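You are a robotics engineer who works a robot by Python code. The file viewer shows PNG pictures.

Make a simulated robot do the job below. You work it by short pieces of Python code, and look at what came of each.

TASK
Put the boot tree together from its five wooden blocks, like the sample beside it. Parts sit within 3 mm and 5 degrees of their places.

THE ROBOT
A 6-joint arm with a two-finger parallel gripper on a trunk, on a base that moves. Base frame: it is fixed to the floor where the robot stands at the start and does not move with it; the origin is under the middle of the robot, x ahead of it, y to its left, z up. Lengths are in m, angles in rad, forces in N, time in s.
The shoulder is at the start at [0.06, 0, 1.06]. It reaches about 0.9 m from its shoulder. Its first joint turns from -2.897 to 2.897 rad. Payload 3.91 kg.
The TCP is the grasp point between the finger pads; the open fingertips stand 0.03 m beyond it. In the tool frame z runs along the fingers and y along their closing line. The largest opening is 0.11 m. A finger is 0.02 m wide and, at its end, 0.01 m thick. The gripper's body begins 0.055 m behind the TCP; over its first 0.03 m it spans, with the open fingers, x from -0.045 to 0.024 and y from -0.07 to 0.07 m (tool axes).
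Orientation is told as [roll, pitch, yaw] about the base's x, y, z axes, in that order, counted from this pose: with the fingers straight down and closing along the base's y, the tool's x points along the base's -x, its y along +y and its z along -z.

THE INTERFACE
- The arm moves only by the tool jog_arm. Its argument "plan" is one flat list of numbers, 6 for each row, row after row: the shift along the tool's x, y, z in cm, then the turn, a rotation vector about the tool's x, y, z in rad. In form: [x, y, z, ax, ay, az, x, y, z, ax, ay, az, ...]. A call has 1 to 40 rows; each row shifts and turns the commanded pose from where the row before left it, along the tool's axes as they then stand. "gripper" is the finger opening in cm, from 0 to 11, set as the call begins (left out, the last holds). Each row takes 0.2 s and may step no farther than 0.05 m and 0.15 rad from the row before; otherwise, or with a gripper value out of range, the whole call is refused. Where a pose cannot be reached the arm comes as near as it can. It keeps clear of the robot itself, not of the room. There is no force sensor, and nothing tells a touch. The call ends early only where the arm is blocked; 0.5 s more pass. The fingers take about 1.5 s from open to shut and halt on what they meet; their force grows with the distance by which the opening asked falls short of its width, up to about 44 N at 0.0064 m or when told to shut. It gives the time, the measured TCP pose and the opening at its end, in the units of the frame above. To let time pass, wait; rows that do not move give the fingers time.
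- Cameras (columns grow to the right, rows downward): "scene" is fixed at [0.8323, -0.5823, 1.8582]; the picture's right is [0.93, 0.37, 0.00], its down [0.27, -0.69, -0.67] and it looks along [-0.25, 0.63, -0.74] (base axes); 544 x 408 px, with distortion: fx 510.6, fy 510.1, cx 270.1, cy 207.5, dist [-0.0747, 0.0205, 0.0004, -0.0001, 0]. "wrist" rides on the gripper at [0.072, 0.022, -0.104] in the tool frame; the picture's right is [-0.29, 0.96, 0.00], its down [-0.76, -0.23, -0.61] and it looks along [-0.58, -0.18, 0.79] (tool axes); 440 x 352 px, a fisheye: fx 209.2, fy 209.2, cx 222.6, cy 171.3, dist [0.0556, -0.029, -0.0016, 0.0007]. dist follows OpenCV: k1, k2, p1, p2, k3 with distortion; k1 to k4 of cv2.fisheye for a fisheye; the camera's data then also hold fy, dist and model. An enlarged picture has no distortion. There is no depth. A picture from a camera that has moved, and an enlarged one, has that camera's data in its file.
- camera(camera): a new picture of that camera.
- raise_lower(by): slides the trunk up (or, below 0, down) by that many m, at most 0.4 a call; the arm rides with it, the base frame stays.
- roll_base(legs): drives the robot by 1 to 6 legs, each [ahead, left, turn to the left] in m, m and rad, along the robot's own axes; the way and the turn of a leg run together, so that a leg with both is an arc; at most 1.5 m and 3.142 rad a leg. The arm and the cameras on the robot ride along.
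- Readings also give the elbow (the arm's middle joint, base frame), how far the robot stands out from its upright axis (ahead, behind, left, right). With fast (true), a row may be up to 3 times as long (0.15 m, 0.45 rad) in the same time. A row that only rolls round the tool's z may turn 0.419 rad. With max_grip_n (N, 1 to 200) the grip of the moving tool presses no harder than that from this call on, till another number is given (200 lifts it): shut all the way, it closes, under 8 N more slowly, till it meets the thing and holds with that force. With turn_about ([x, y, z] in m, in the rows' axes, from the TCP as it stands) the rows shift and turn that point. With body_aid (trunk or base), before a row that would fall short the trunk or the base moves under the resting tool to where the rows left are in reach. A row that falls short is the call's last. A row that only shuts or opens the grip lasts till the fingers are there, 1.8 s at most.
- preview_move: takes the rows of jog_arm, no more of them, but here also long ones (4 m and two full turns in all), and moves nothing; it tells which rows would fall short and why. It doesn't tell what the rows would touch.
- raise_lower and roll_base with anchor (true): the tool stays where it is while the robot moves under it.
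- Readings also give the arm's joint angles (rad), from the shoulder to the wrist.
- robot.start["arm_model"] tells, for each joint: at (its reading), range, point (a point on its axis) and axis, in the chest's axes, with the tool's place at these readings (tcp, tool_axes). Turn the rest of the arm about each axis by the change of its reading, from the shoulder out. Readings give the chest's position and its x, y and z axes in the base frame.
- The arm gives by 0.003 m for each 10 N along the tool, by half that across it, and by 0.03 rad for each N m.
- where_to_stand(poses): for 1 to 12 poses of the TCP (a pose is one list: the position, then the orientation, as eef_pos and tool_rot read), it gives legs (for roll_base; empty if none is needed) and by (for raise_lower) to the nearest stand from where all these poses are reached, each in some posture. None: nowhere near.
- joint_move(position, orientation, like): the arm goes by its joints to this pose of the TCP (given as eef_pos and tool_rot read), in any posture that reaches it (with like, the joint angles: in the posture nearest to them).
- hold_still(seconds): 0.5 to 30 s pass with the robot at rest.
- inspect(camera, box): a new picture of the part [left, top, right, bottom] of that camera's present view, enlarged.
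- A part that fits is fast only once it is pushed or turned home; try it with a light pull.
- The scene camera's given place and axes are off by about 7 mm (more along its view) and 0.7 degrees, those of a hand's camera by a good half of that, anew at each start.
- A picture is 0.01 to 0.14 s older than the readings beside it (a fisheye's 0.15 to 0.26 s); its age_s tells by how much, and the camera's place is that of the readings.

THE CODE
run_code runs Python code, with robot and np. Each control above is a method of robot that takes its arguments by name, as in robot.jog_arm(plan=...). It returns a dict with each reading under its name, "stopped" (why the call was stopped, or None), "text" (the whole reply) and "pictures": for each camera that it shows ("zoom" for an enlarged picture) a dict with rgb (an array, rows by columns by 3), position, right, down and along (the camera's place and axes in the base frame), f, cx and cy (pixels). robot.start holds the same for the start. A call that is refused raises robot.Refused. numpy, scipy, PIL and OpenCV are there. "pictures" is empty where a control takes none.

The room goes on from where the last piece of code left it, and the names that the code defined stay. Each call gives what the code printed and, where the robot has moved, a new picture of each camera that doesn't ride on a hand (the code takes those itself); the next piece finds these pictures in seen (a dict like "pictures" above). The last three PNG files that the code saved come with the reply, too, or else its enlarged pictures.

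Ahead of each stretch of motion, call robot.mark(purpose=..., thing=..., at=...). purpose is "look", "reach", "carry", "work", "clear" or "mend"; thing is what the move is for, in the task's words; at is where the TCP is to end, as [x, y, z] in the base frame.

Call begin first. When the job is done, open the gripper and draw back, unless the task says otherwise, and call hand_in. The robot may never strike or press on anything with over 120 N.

Request:
begin()

```text
The code runs in /workdir/runs/start0.
t: 0.0
eef_pos: [0.398, -0.0034, 1.1836]
tool_rot: [0.0, 0.001, 0.0]
finger_gap: 0.11
joint angles: [0.012, 0.087, 0.0, 1.499, 0.0, 1.553, -0.012]
elbow: [0.0617, -0.0002, 1.4243]
trunk travel left (down, up): [-0.5, 0.09]
robot x, y, heading: [0.0008, -0.0028, -0.003]
stands out: [0.443, 0.296, 0.296, 0.296]
chest position: [0.0001, 0.0012, 1.0596]
chest axes: [[1.0, 0.0, -0.0002], [0.0, 1.0, -0.0004], [0.0002, 0.0004, 1.0]]
at 0 s; pictures: scene
```

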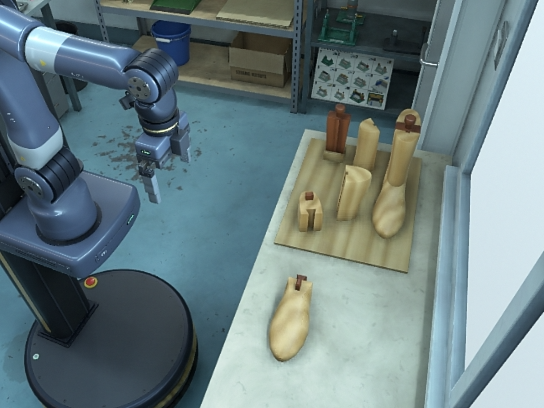

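```python
print(robot.start.keys())
print(robot.start['arm_model'])
print(robot.start['text'])
s=robot.start['pictures']['scene']
print({k:v for k,v in s.items() if k!='rgb'})
r=robot.inspect(camera='scene', box=[260,90,440,270])
print(r['text'])
print({k:v for k,v in r['pictures']['zoom'].items() if k!='rgb'}, r['pictures']['zoom']['rgb'].shape)
r=robot.inspect(camera='scene', box=[240,265,340,365])
```

```text
dict_keys(['stopped', 'text', 't', 'eef_pos', 'tool_rot', 'finger_gap', 'joint angles', 'elbow', 'trunk travel left (down, up)', 'robot x, y, heading', 'stands out', 'chest position', 'chest axes', 'pictures', 'arm_model'])
{'at': [0.01152, 0.08779, 0.0, 1.49976, 0.0, 1.55404, -0.01152], 'range': [[-2.86234, 2.86234], [-1.46608, 2.05949], [0.0, 0.0], [0.03491, 2.6529], [-2.86234, 2.86234], [-2.00713, 2.00713], [-3.00197, 3.00197]], 'point': [[0.0598, -0.0004, -0.1655], [0.0597, -0.0005, 0.0002], [0.0693, -0.0006, 0.109], [0.0617, -0.0007, 0.3654], [0.1687, -0.0019, 0.3336], [0.3971, -0.0045, 0.3298], [0.3971, -0.0045, 0.2598]], 'axis': [[0.0002, 0.0004, -1.0], [0.0115, 0.9999, 0.0005], [0.0, 0.0, 0.0], [0.0115, 0.9999, 0.0005], [0.9998, -0.0115, -0.0166], [0.0115, 0.9999, 0.0004], [0.0002, 0.0004, -1.0]], 'slides': [False, False, False, False, False, False, False], 'tcp': [0.3972, -0.0044, 0.1248], 'tool_axes': [[-1.0, 0.0, -0.0002], [0.0, 1.0, 0.0004], [0.0002, 0.0004, -1.0]]}
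t: 0.0
eef_pos: [0.398, -0.0034, 1.1836]
tool_rot: [0.0, 0.001, 0.0]
finger_gap: 0.11
joint angles: [0.012, 0.087, 0.0, 1.499, 0.0, 1.553, -0.012]
elbow: [0.0617, -0.0002, 1.4243]
trunk travel left (down, up): [-0.5, 0.09]
robot x, y, heading: [0.0008, -0.0028, -0.003]
stands out: [0.443, 0.296, 0.296, 0.296]
chest position: [0.0001, 0.0012, 1.0596]
chest axes: [[1.0, 0.0, -0.0002], [0.0, 1.0, -0.0004], [0.0002, 0.0004, 1.0]]
{'position': array([ 0.8323, -0.5823,  1.8582]), 'right': array([0.9304, 0.3665, 0.    ]), 'down': array([ 0.2706, -0.6869, -0.6745]), 'along': array([-0.2472,  0.6276, -0.7383]), 'f': 510.6, 'cx': 270.1, 'cy': 207.5, 'fy': 510.1, 'dist': array([-0.0747,  0.0205,  0.0004, -0.0001,  0.    ]), 'model': 'radial', 'age_s': 0.085}
2.25 times; it has an f, cx and cy of its own
{'position': array([ 0.8323, -0.5823,  1.8582]), 'right': array([0.9304, 0.3665, 0.    ]), 'down': array([ 0.2706, -0.6869, -0.6745]), 'along': array([-0.2472,  0.6276, -0.7383]), 'f': 1148.2, 'cx': 89.9, 'cy': 267.7, 'age_s': 0.085} (410, 544, 3)
at 0 s; pictures: 002_zoom.png, 003_zoom.png
```

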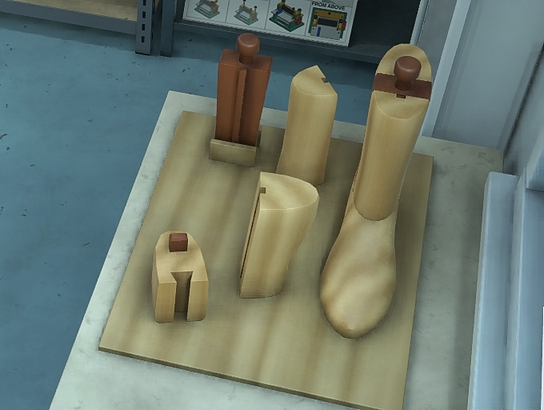

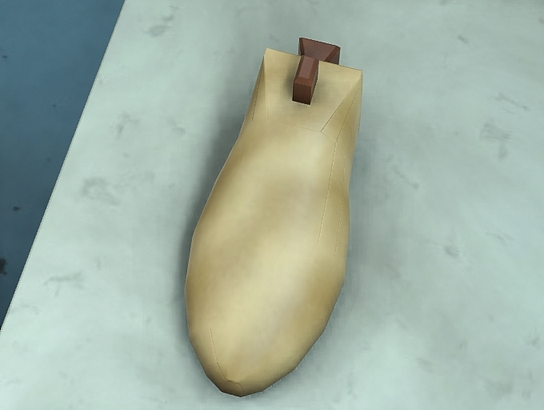

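```python
from PIL import Image
import cv2, os
def zoom(box, name=None, cam='scene', up=2):
    r=robot.inspect(camera=cam, box=box)
    p=r['pictures']['zoom']
    if name:
        im=Image.fromarray(p['rgb'])
        im=im.resize((im.width*up, im.height*up), Image.BICUBIC)
        im.save(name)
    return p
z_heel=zoom([270,175,360,243],'heel.png')
z_key=zoom([305,98,395,166],'key.png')
z_calf=zoom([310,158,400,226],'calf.png')
```

```text
at 0 s; pictures: heel.png, key.png, calf.png
```

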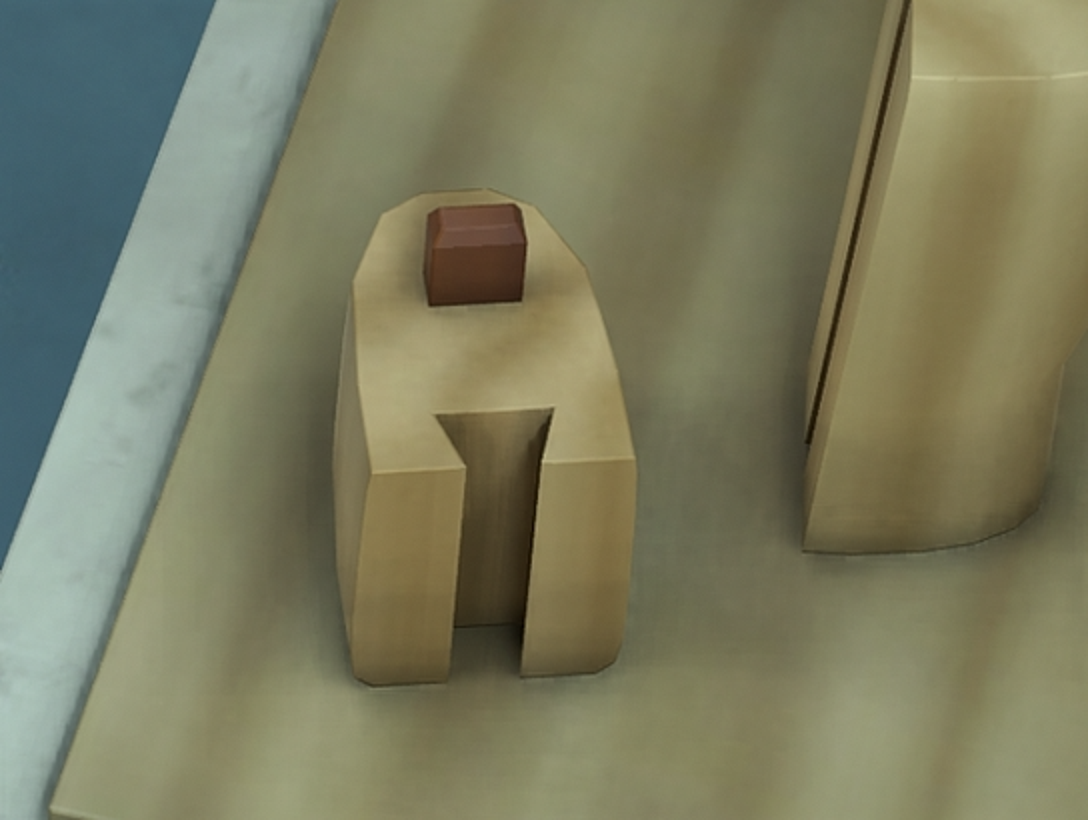

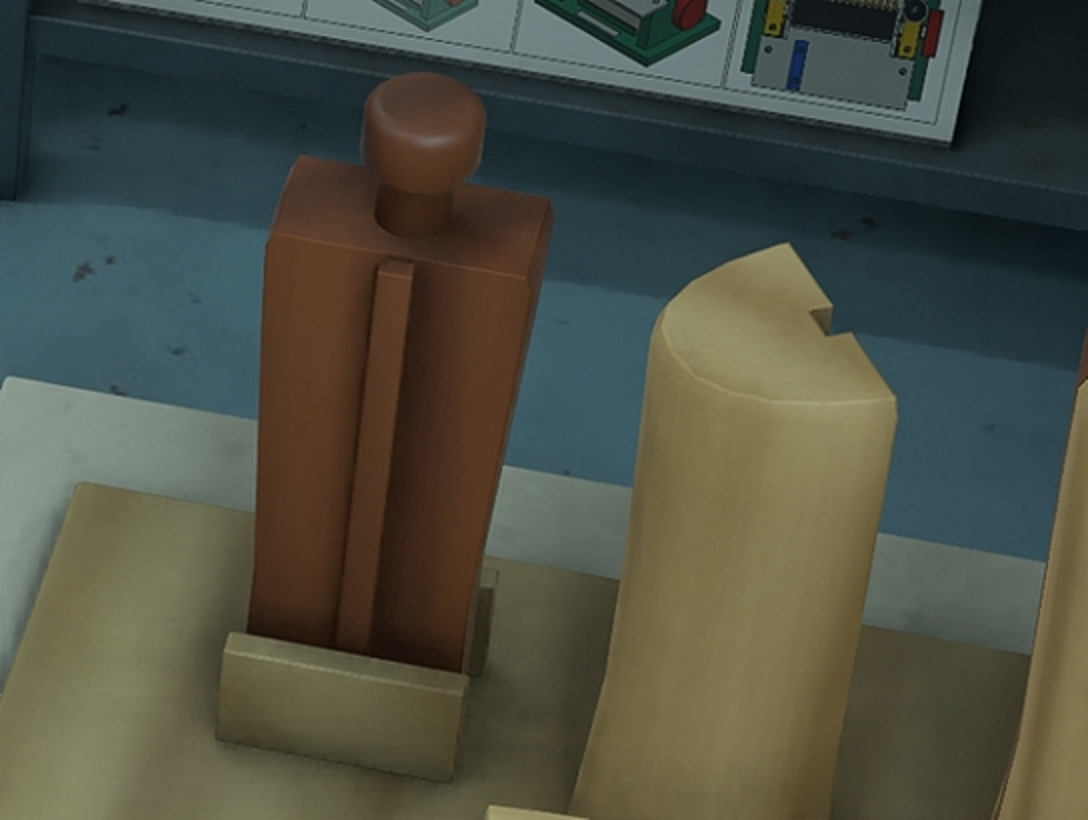

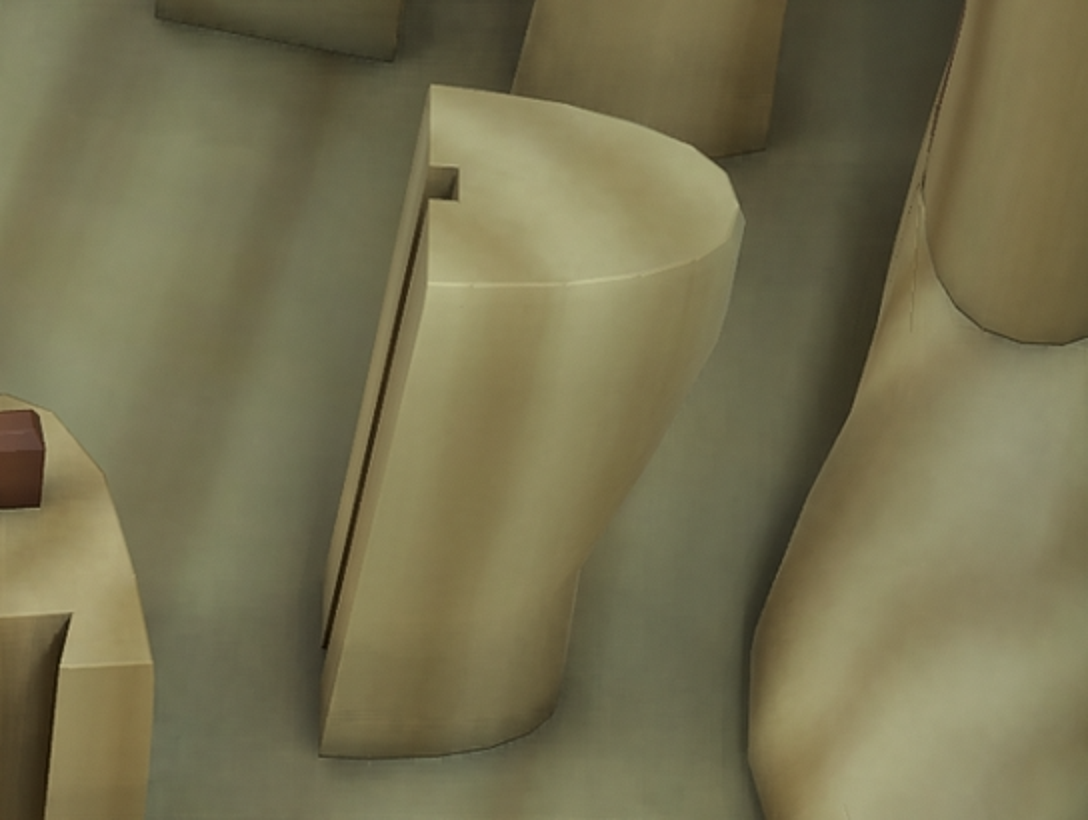

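```python
z_s1=zoom([360,102,450,170],'s1.png')
z_s2=zoom([350,172,440,240],'s2.png')
w=robot.camera(camera='wrist')
print(w['text'])
Image.fromarray(w['pictures']['wrist']['rgb']).resize((880,704)).save('w.png')
print({k:v for k,v in w['pictures']['wrist'].items() if k!='rgb'})
```

```text
taken
{'position': array([0.325 , 0.018 , 1.2897]), 'right': array([ 0.2909,  0.9568, -0.0015]), 'down': array([ 0.7597, -0.23  ,  0.6083]), 'along': array([ 0.5817, -0.178 , -0.7937]), 'f': 209.2, 'cx': 222.6, 'cy': 171.3, 'fy': 209.2, 'dist': array([ 0.0556, -0.029 , -0.0016,  0.0007]), 'model': 'fisheye', 'age_s': 0.167}
at 0 s; pictures: s1.png, s2.png, w.png
```

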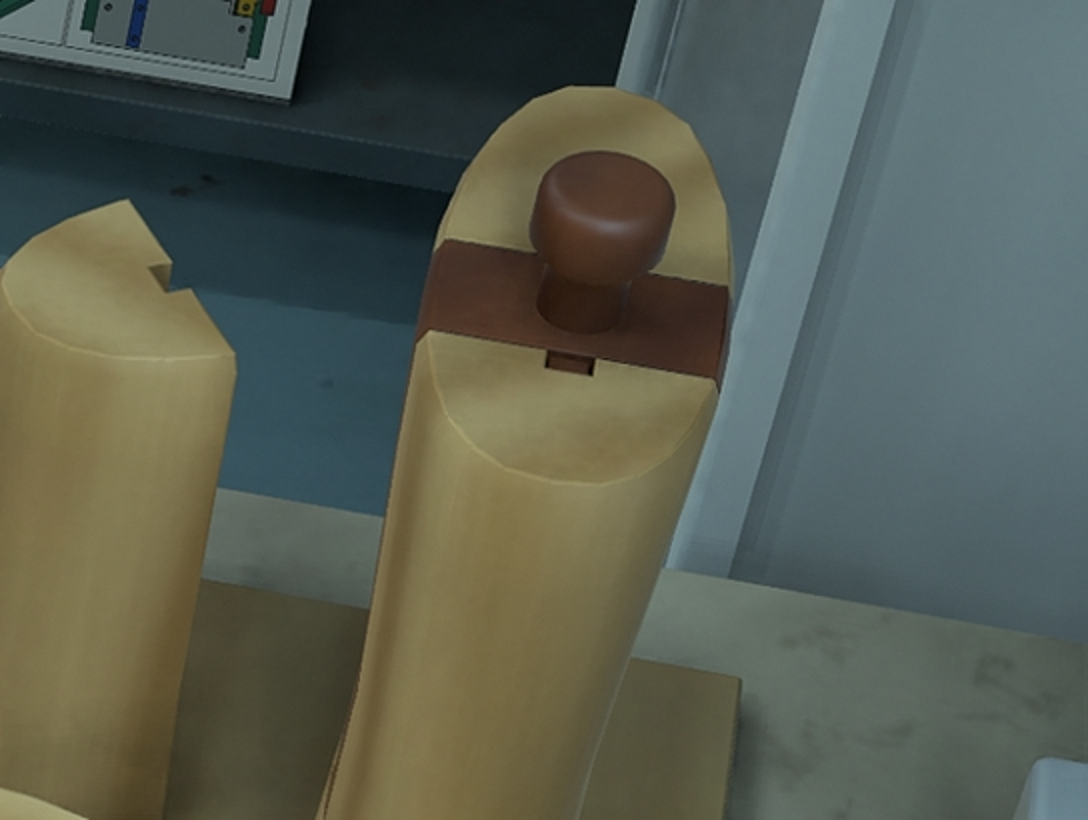

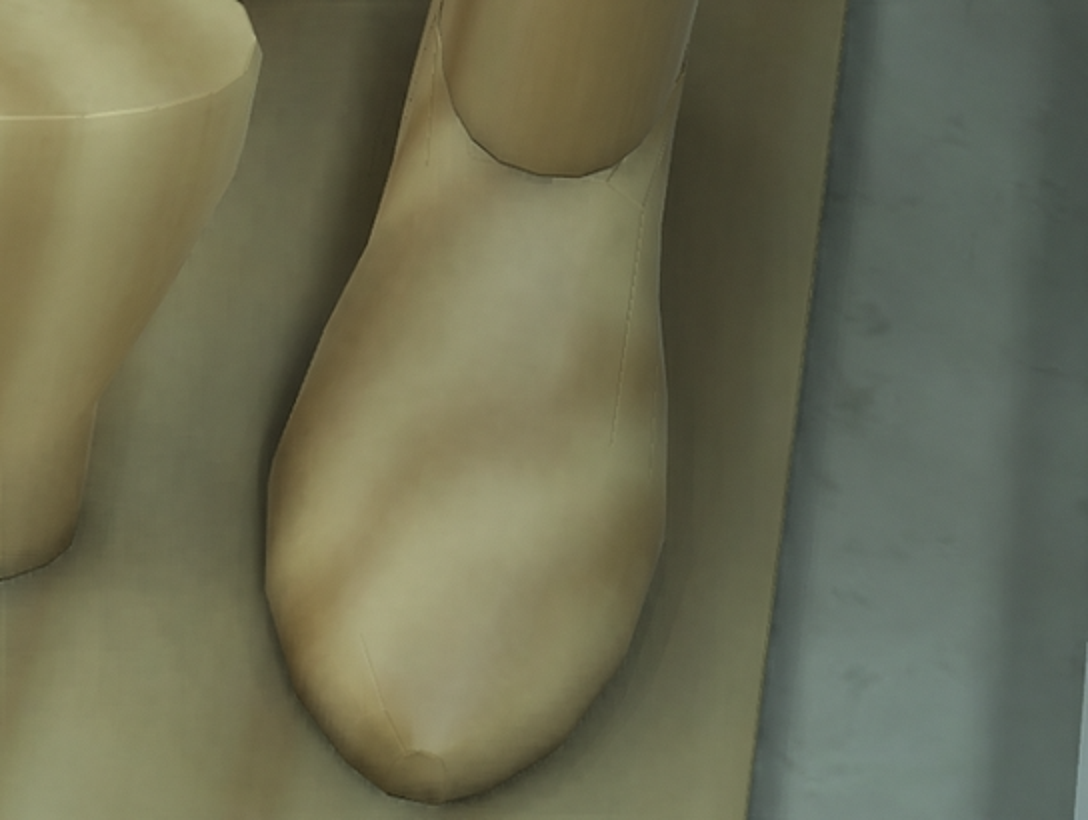

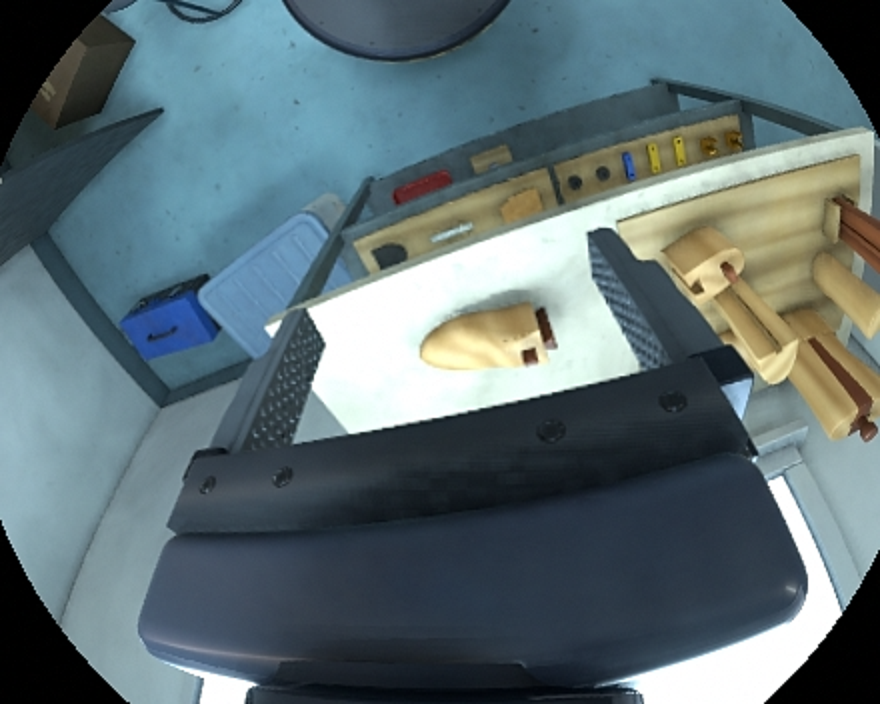

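```python
w0=w['pictures']['wrist']
zw_toe=zoom([205,135,285,199],'wt.png',cam='wrist')
zw_heel=zoom([320,100,400,164],'wh.png',cam='wrist')
zw_s=zoom([340,90,440,225],'ws.png',cam='wrist')
print({k:v for k,v in zw_toe.items() if k!='rgb'}, zw_toe['rgb'].shape)
```

```text
{'position': array([0.325 , 0.018 , 1.2897]), 'right': array([ 0.2909,  0.9568, -0.0015]), 'down': array([ 0.7597, -0.23  ,  0.6083]), 'along': array([ 0.5817, -0.178 , -0.7937]), 'f': 1116.2, 'cx': 95.0, 'cy': 243.9, 'age_s': 0.167} (440, 440, 3)
at 0 s; pictures: wt.png, wh.png, ws.png
```

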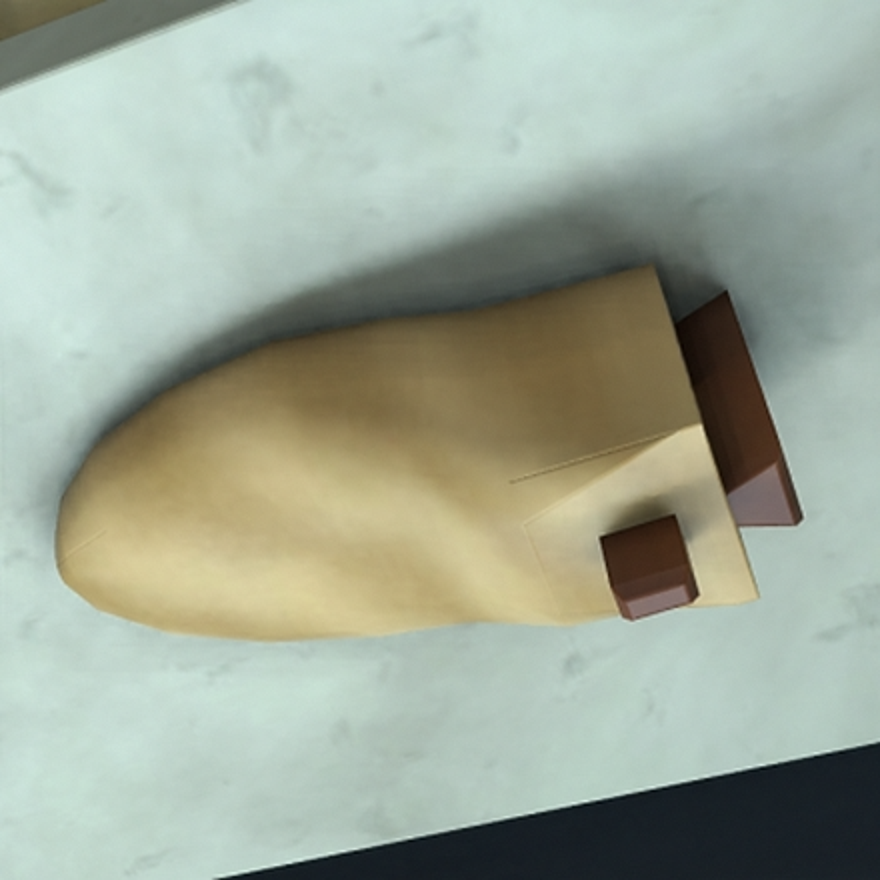

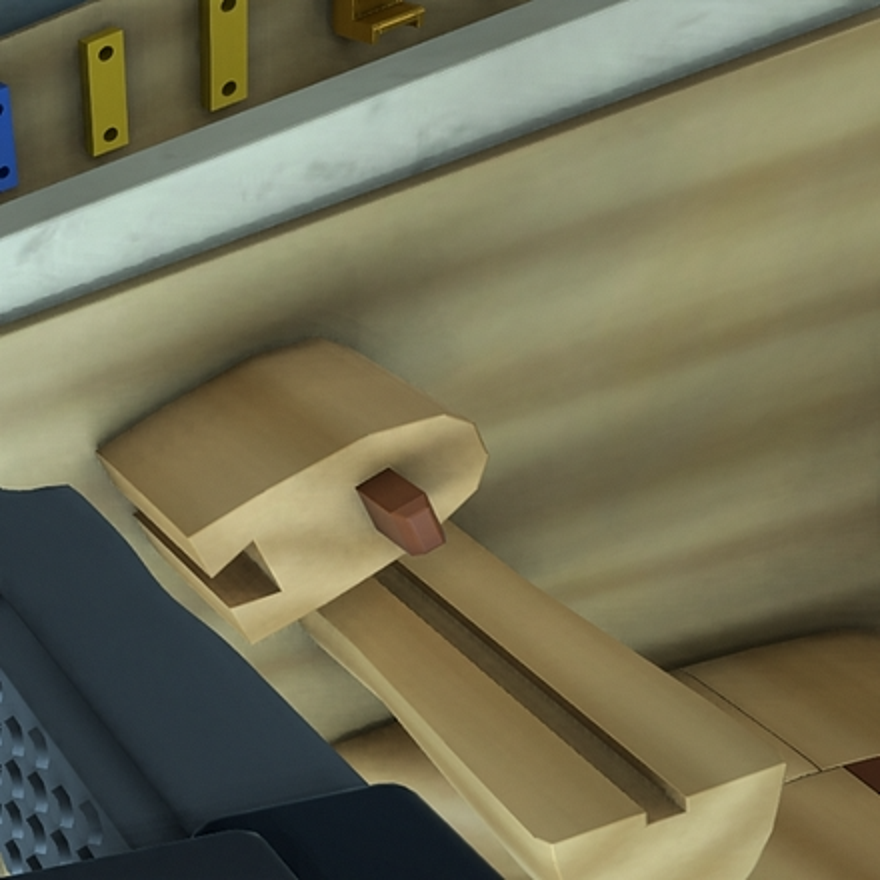

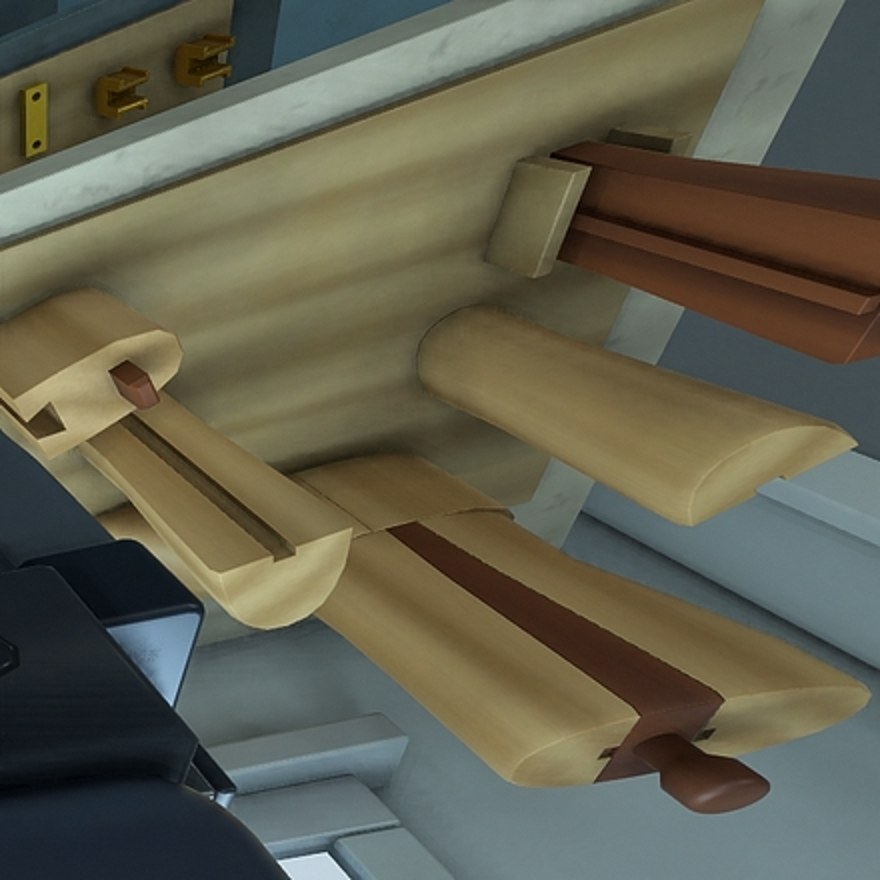

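```python
np.set_printoptions(precision=4, suppress=True, linewidth=150)
z_toe=zoom([255,265,345,333],'toe.png')
def ray(p,u,v,up=2):
    # u,v in upsampled picture
    u=(u+0.5)/up-0.5; v=(v+0.5)/up-0.5
    d=p['right']*(u-p['cx'])/p['f']+p['down']*(v-p['cy'])/p['f']+p['along']
    return np.array(p['position']), d/np.linalg.norm(d)
def tri(*rays):
    A=np.zeros((3,3)); b=np.zeros(3)
    for o,d in rays:
        M=np.eye(3)-np.outer(d,d); A+=M; b+=M@o
    x=np.linalg.solve(A,b)
    return x, [round(float(np.linalg.norm(np.cross(x-o,d)))*1000,2) for o,d in rays]
def onz(r,z):
    o,d=r; return o+d*(z-o[2])/d[2]
print('heel top FL',tri(ray(z_heel,371,473),ray(zw_heel,191,539)))
print('heel top FR',tri(ray(z_heel,636,459),ray(zw_heel,252,644)))
print('heel groove back L',tri(ray(z_heel,435,414),ray(zw_heel,253,540)))
print('heel groove back R',tri(ray(z_heel,554,408),ray(zw_heel,281,591)))
print('heel tenon base FL',tri(ray(z_heel,429,305),ray(zw_heel,357,487)))
print('calf top near',tri(ray(z_calf,427,284),ray(zw_heel,553,845)))
print('calf top far',tri(ray(z_calf,431,85),ray(zw_heel,785,765)))
print('shin top near',tri(ray(z_key,895,399),ray(zw_s,692,526)))
print('shin top far',tri(ray(z_key,790,243),ray(zw_s,858,444)))
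print('sample shin top L',tri(ray(z_s1,429,331),ray(zw_s,640,716)))
print('sample calf top L',tri(ray(z_s1,445,239),ray(zw_s,722,700)))
```

```text
heel top FL (array([0.5938, 0.2217, 0.9122]), [5.38, 5.38])
heel top FR (array([0.6431, 0.2463, 0.9099]), [6.17, 6.17])
heel groove back L (array([0.6007, 0.2415, 0.9116]), [6.17, 6.17])
heel groove back R (array([0.6232, 0.2524, 0.9112]), [6.23, 6.23])
heel tenon base FL (array([0.5899, 0.2696, 0.9123]), [6.25, 6.25])
calf top near (array([0.6799, 0.2945, 0.9879]), [6.84, 6.84])
calf top far (array([0.6652, 0.3503, 0.9885]), [7.24, 7.24])
shin top near (array([0.7141, 0.5146, 0.9868]), [7.42, 7.42])
shin top far (array([0.6789, 0.5615, 0.9862]), [7.74, 7.74])
sample shin top L (array([0.7597, 0.4492, 1.0556]), [7.71, 7.71])
sample calf top L (array([0.7567, 0.4799, 1.0558]), [8.1, 8.1])
at 0 s; pictures: toe.png
```

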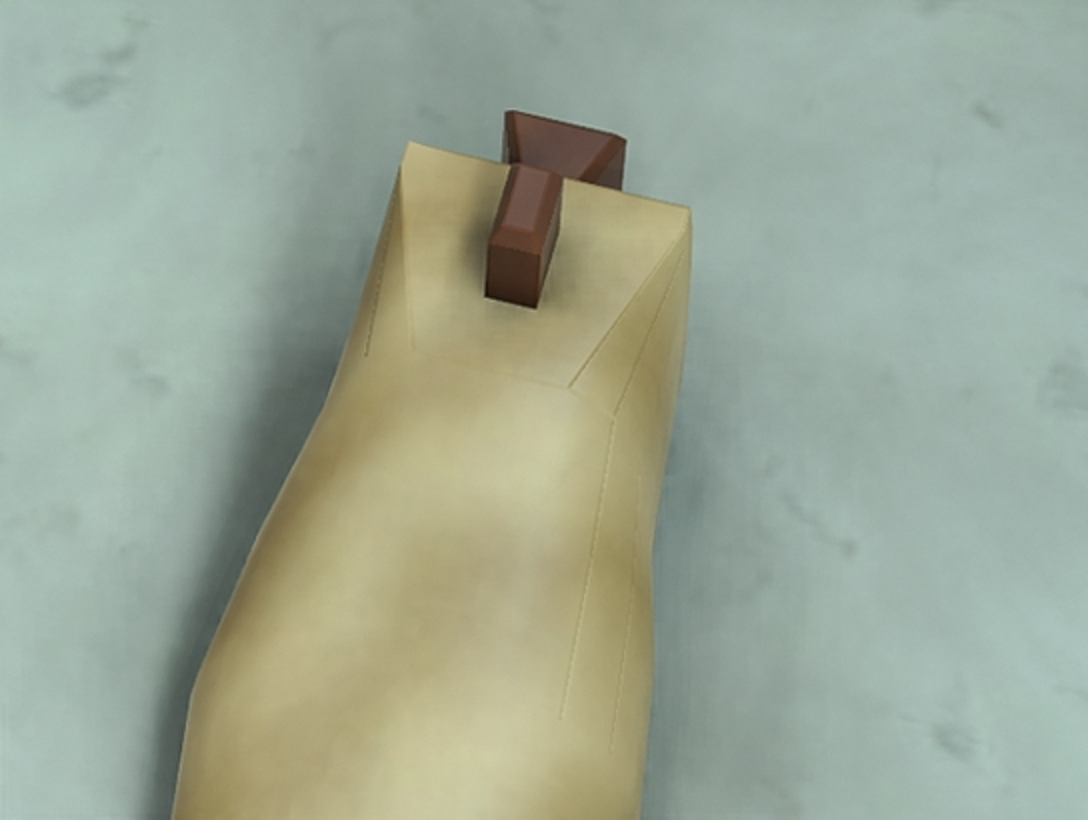

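```python
z_g=zoom([120,140,210,208],'g.png')
zw_f1=zoom([280,105,350,175],'f1.png',cam='wrist')
zw_f2=zoom([110,145,180,215],'f2.png',cam='wrist')
```

```text
at 0 s; pictures: g.png, f1.png, f2.png
```

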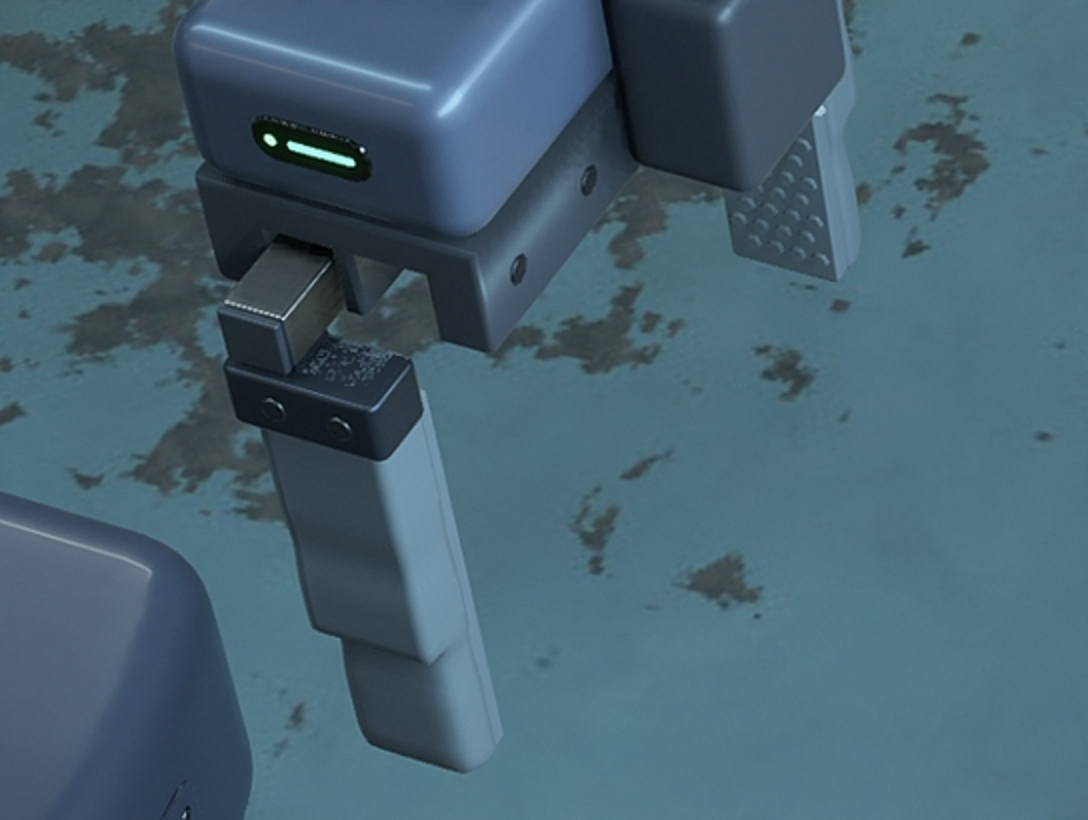

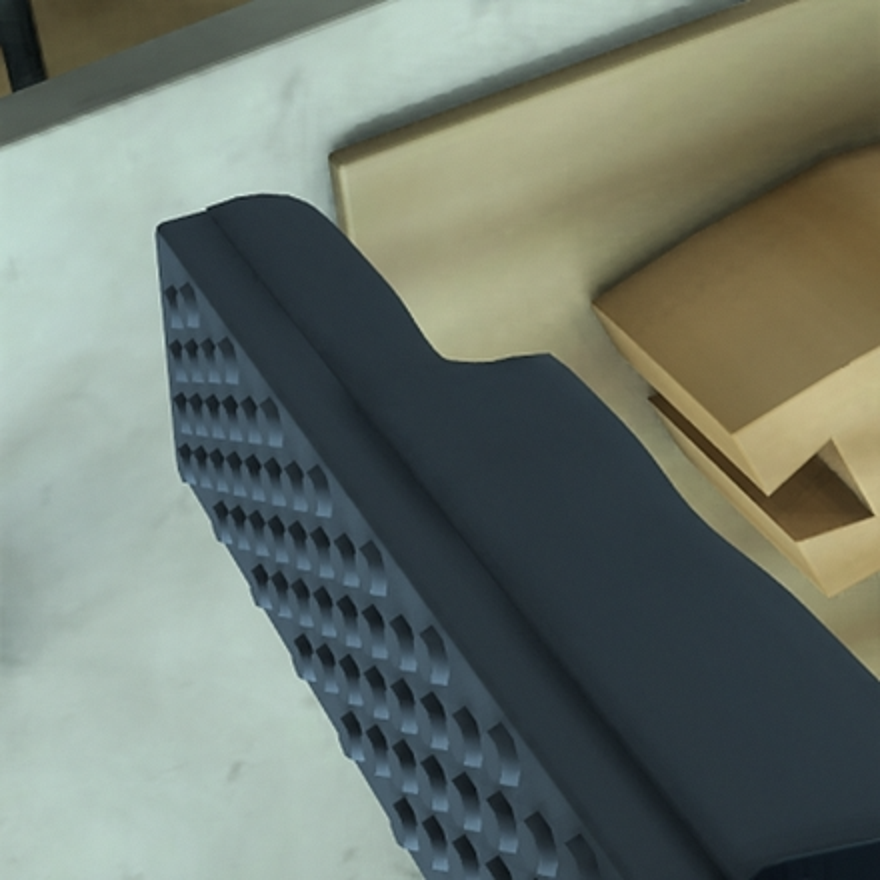

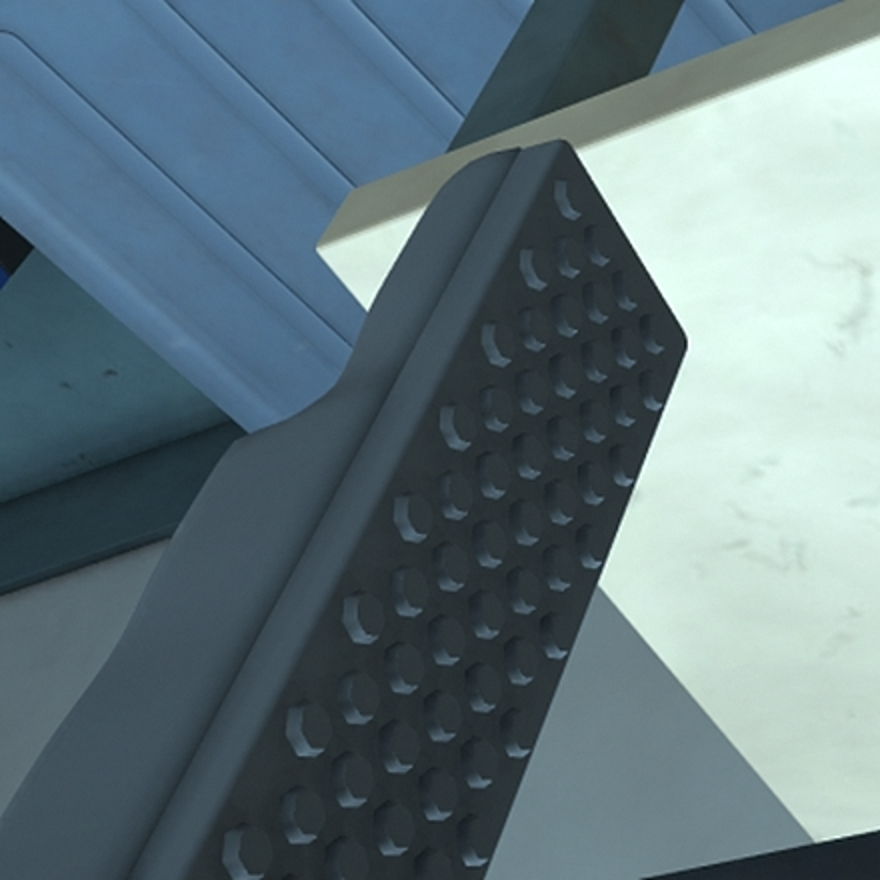

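```python
from scipy.spatial.transform import Rotation as Rot
from scipy.optimize import least_squares
R0=np.diag([-1.,1.,-1.])
def Rtool(rpy): return Rot.from_euler('xyz',rpy).as_matrix()@R0
def proj(p,X,up=2):
    d=np.asarray(X)-p['position']
    x=d@p['right']/(d@p['along']); y=d@p['down']/(d@p['along'])
    return np.array([(p['f']*x+p['cx']+0.5)*up-0.5,(p['f']*y+p['cy']+0.5)*up-0.5])
P0=np.array(robot.start['eef_pos']); RT0=Rtool(robot.start['tool_rot'])
print(P0, robot.start['tool_rot'])
for p,n in ((zw_f1,'f1'),(zw_f2,'f2'),(z_g,'g')):
    for sy in (1,-1):
        for sx in (1,-1):
            print(n,sx,sy,proj(p,P0+RT0@np.array([0.01*sx,0.055*sy,0.03])))
Rc=np.array([w0['right'],w0['down'],w0['along']]).T
print(RT0.T@(w0['position']-P0), RT0.T@Rc)
z_b1=zoom([262,205,352,273],'b1.png')
z_b2=zoom([345,222,435,290],'b2.png')
zw_k=zoom([385,60,440,135],'wk.png',cam='wrist')
```

```text
[ 0.398  -0.0034  1.1836] [0.0, 0.001, 0.0]
f1 1 1 [175.3909 165.4804]
f1 -1 1 [196.7579 422.3774]
f1 1 -1 [-1286.1563   572.8003]
f1 -1 -1 [-1167.0311   772.1597]
f2 1 1 [2169.5828 -360.2227]
f2 -1 1 [2193.0184  -78.455 ]
f2 1 -1 [566.5406  86.5306]
f2 -1 -1 [697.1985 305.1903]
g 1 1 [731.9795 336.6731]
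g -1 1 [837.6739 366.701 ]
g 1 -1 [398.4116 782.6289]
g -1 -1 [510.0315 817.1344]
[ 0.0731  0.0214 -0.106 ] [[-0.2909 -0.7591 -0.5825]
 [ 0.9568 -0.23   -0.178 ]
 [ 0.0012 -0.6091  0.7931]]
at 0 s; pictures: b1.png, b2.png, wk.png
```

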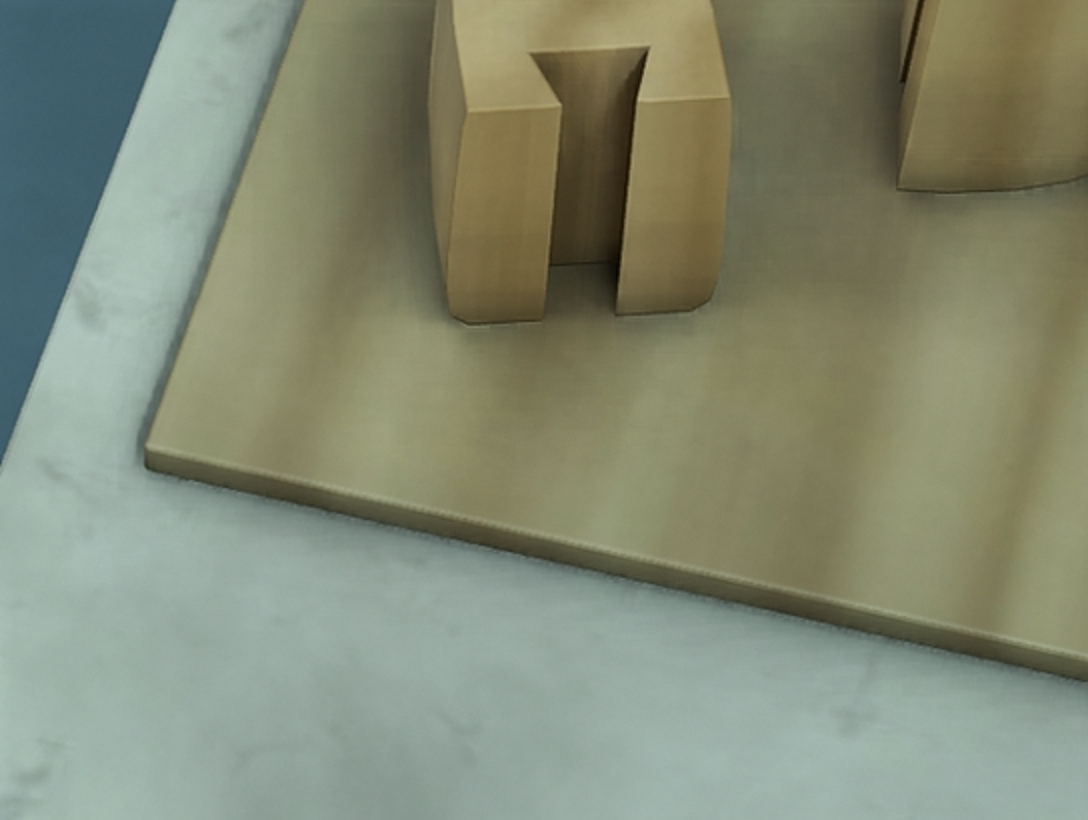

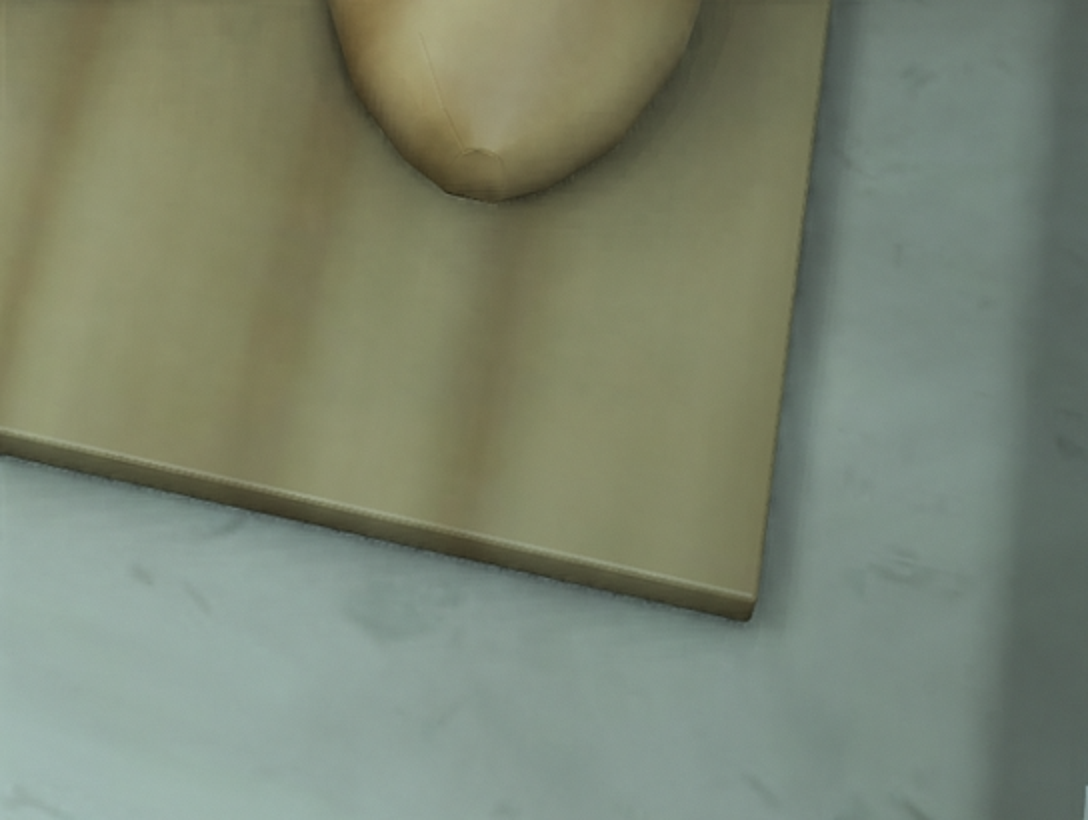

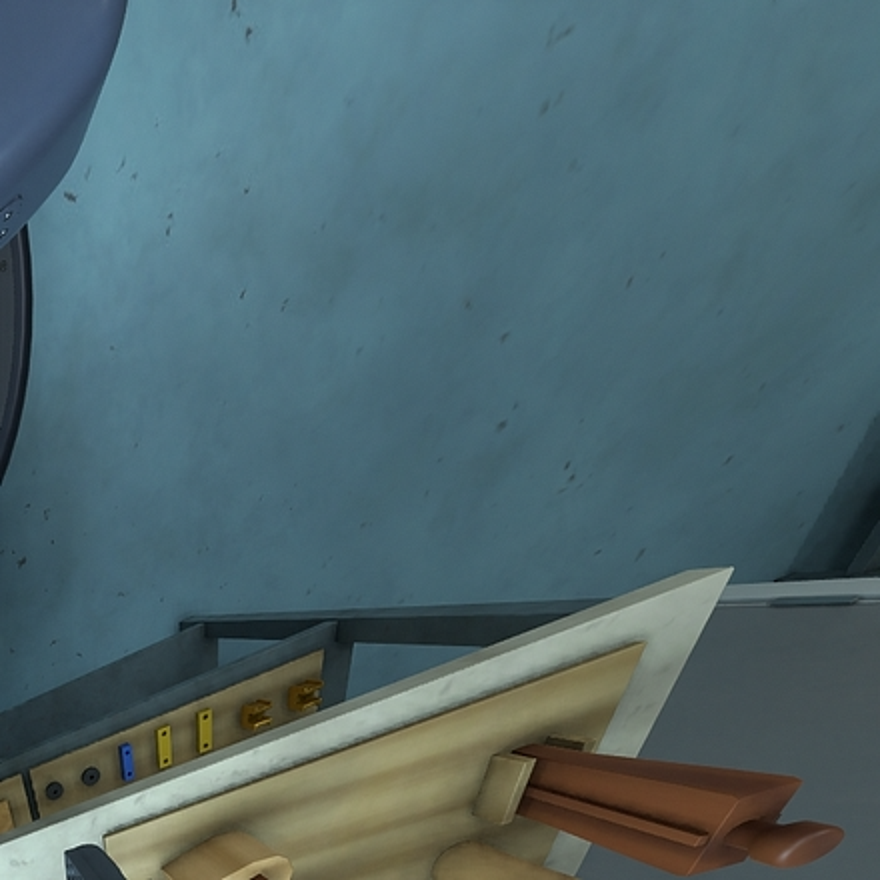

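```python
stops={}   # name -> (P,R) of tool
def cam_from(p): return np.array(p['position']), np.array([p['right'],p['down'],p['along']]).T
def orth(R):
    U,_,Vt=np.linalg.svd(R); return U@Vt
SC_P,SC_R=cam_from(s); SC_R=orth(SC_R)
WM_P=RT0.T@(w0['position']-P0); WM_R=orth(RT0.T@Rc)
stops['s0']=(P0,RT0)
OBS=[]  # (point, cam, stop, xn, yn, sigma)
def nrm(p,u,v,up=2):
    u=(u+0.5)/up-0.5; v=(v+0.5)/up-0.5
    return (u-p['cx'])/p['f'],(v-p['cy'])/p['f']
def ob(name,p,u,v,stop=None,cam=None,sig=1.5,up=2):
    if cam is None: cam='scene' if np.linalg.norm(p['position']-SC_P)<1e-3 else 'wrist'
    x,y=nrm(p,u,v,up)
    OBS.append((name,cam,stop,x,y,sig/up/p['f']))
def ob2(name,ps,us,vs,pw,uw,vw,stop='s0',sig=1.5):
    ob(name,ps,us,vs,sig=sig); ob(name,pw,uw,vw,stop,sig=sig)
ob2('heelFL',z_heel,371,473,zw_heel,191,539)
ob2('heelFR',z_heel,636,459,zw_heel,252,644)
ob2('heelGBL',z_heel,435,414,zw_heel,253,540)
ob2('heelGBR',z_heel,554,408,zw_heel,281,591)
ob2('heelGFL',z_heel,466,468,zw_heel,213,577)
ob2('heelGFR',z_heel,543,463,zw_heel,230,608)
ob2('heelTFL',z_heel,429,305,zw_heel,357,487)
ob2('heelGFRb',z_heel,521,678,zw_heel,133,514)
ob2('calfN',z_calf,427,284,zw_heel,553,845)
ob2('calfF',z_calf,431,85,zw_heel,785,765)
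ob2('shinN',z_key,895,399,zw_s,692,526)
ob2('shinF',z_key,790,243,zw_s,858,444)
ob2('sShinL',z_s1,429,331,zw_s,640,716)
ob2('sCalfL',z_s1,445,239,zw_s,722,700)
ob2('toeBL',z_toe,409,142,zw_toe,703,424)
ob2('toeBR',z_toe,691,209,zw_toe,760,599)
ob2('toeTFL',z_toe,485,296,zw_toe,599,536)
ob2('boardNL',z_b1,147,446,zw_f1,336,163,sig=3)
ob2('boardFL',z_key,79,483,zw_k,644,644,sig=3)
ob2('tableFL',z_key,6,377,zw_k,733,568,sig=3)
ob2('holdNL',z_key,231,633,zw_s,590,168,sig=3); OBS=OBS[:-2]
# tool-fixed points
TP={'T+x+y':[0.01,0.055,0.03],'T-x+y':[-0.01,0.055,0.03],'T+x-y':[0.01,-0.055,0.03],'T-x-y':[-0.01,-0.055,0.03]}
ob('T+x+y',zw_f1,157,226,'s0',sig=3); ob('T-x+y',zw_f1,178,478,'s0',sig=5)
ob('T+x-y',zw_f2,568,139,'s0',sig=3); ob('T-x-y',zw_f2,689,345,'s0',sig=3)
ob('T+x+y',z_g,733,254,'s0',sig=2); ob('T-x+y',z_g,837,282,'s0',sig=2); ob('T-x-y',z_g,502,739,'s0',sig=3)
SAMEZ=[['heelFL','heelFR','heelGBL','heelGBR','heelGFL','heelGFR','heelTFL'],['calfN','calfF','shinN','shinF'],['sShinL','sCalfL'],['toeBL','toeBR','toeTFL'],['boardNL','boardFL','heelGFRb']]
VERT=[('heelGFR','heelGFRb')]
SOL={}
def ba(verbose=True, sp=0.0007, sr=0.0015):
    names=sorted({o[0] for o in OBS if o[0] not in TP})
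    names=[n for n in names if sum(o[0]==n for o in OBS)>=2]
    st=list(stops)
    tpn=list(TP)
    def unpack(x):
        sc=(SC_P+x[0:3], Rot.from_rotvec(x[3:6]).as_matrix()@SC_R)
        wm=(WM_P+x[6:9], Rot.from_rotvec(x[9:12]).as_matrix()@WM_R)
        i=12; T={}
        for k in st:
            P,R=stops[k]; T[k]=(P+x[i:i+3],Rot.from_rotvec(x[i+3:i+6]).as_matrix()@R); i+=6
        pts={}
        for n in names: pts[n]=x[i:i+3]; i+=3
        g=x[i:i+3]
        tp={n:np.array(TP[n])+np.array([np.sign(TP[n][0])*g[0],np.sign(TP[n][1])*g[1],g[2]]) for n in tpn}
        return sc,wm,T,pts,tp,g
    use=[o for o in OBS if o[0] in names or o[0] in TP]
    def res(x):
        sc,wm,T,pts,tp,g=unpack(x)
        r=[]
        for n,cam,k,xn,yn,sg in use:
            X=pts[n] if n in pts else T[k][0]+T[k][1]@tp[n]
            if cam=='scene': C,R=sc
            else: C=T[k][0]+T[k][1]@wm[0]; R=T[k][1]@wm[1]
            d=R.T@(X-C)
            r+= [(d[0]/d[2]-xn)/sg,(d[1]/d[2]-yn)/sg]
        r+=list(x[0:3]/0.006)+list(x[3:6]/0.01)+list(x[6:9]/0.003)+list(x[9:12]/0.006)
        for j,k in enumerate(st):
            r+=list(x[12+6*j:15+6*j]/sp)+list(x[15+6*j:18+6*j]/sr)
        r+=list(g/np.array([0.0005,0.0007,0.001]))
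        for grp in SAMEZ:
            zz=np.array([pts[n][2] for n in grp if n in pts]); 
            if len(zz)>1: r+=list((zz-zz.mean())/0.0002)
        for a,b in VERT:
            if a in pts and b in pts: r+=list((pts[a]-pts[b])[:2]/0.0003)
        return np.array(r)
    x0=[0.]*(12+6*len(st))
    for n in names:
        rs=[]
        for nn,cam,k,xn,yn,sg in use:
            if nn==n:
                if cam=='scene': C,R=SC_P,SC_R
                else: C=stops[k][0]+stops[k][1]@WM_P; R=stops[k][1]@WM_R
                d=R@np.array([xn,yn,1]); rs.append((C,d/np.linalg.norm(d)))
        x0+=list(tri(*rs)[0])
    x0+=[0,0,0]
    o=least_squares(res,np.array(x0),loss='soft_l1',f_scale=2,x_scale=0.001)
    sc,wm,T,pts,tp,g=unpack(o.x)
    cov=np.linalg.inv(o.jac.T@o.jac); sd=np.sqrt(np.diag(cov))
    SOL.update(sc=sc,wm=wm,T=T,pts=pts)
    if verbose:
        print('cost',o.cost,'scene',o.x[:6],'\nwrist',o.x[6:12],'sd',sd[6:12],'g',g)
        for j,k in enumerate(st): print(k,o.x[12+6*j:18+6*j]*1000)
        i=12+6*len(st)
        for n in names: print(n,pts[n],sd[i:i+3]*1000); i+=3
        r=o.fun
        for j,u in enumerate(use):
            if np.hypot(r[2*j],r[2*j+1])>2: print('  big',u[:3],r[2*j:2*j+2])
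ba()
```

```text
cost 13.82774048474165 scene [ 0.0003 -0.0031 -0.0103 -0.0025 -0.0026  0.0012] 
wrist [ 0.0042  0.0024 -0.0005  0.0033 -0.0009 -0.0014] sd [0.0008 0.0006 0.0013 0.0025 0.0037 0.0024] g [-0.0002  0.0006 -0.0002]
s0 [-0.0036  0.0405  0.1064  0.0223 -0.2568  0.0446]
boardFL [0.5051 0.5937 0.8276] [2.3032 4.6766 2.9437]
boardNL [0.5461 0.1691 0.8275] [1.8011 1.8242 2.9372]
calfF [0.6663 0.3529 0.9777] [2.1785 2.7463 2.2732]
calfN [0.6815 0.2963 0.9776] [2.2024 2.4035 2.2671]
heelFL [0.5959 0.2246 0.8975] [1.8378 2.0359 2.4801]
heelFR [0.6454 0.2484 0.8974] [2.0922 2.2138 2.4849]
heelGBL [0.6028 0.2446 0.8975] [1.8811 2.1461 2.4811]
heelGBR [0.6254 0.2554 0.8975] [1.9976 2.2322 2.4837]
heelGFL [0.6135 0.2331 0.8974] [1.9232 2.0909 2.4812]
heelGFR [0.628  0.24   0.8974] [2.0307 2.1656 2.4823]
heelGFRb [0.628  0.24   0.8276] [2.0775 2.1954 2.9318]
heelTFL [0.5917 0.2735 0.8975] [1.8569 2.31   2.483 ]
sCalfL [0.7564 0.4809 1.0476] [2.7425 3.6183 2.2469]
sShinL [0.7596 0.4498 1.0476] [2.7221 3.4084 2.2445]
shinF [0.6783 0.5623 0.9776] [2.52   4.2315 2.2935]
shinN [0.714  0.516  0.9776] [2.6281 3.9193 2.2931]
tableFL [0.4701 0.6387 0.8184] [2.382  6.6145 5.0334]
toeBL [0.6312 0.0432 0.889 ] [1.9426 1.3168 2.4732]
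toeBR [0.6857 0.0483 0.8891] [2.2384 1.4175 2.4856]
toeTFL [0.6562 0.0157 0.8891] [2.0767 1.3088 2.4782]
at 0 s; pictures: none, as the robot has not moved
```

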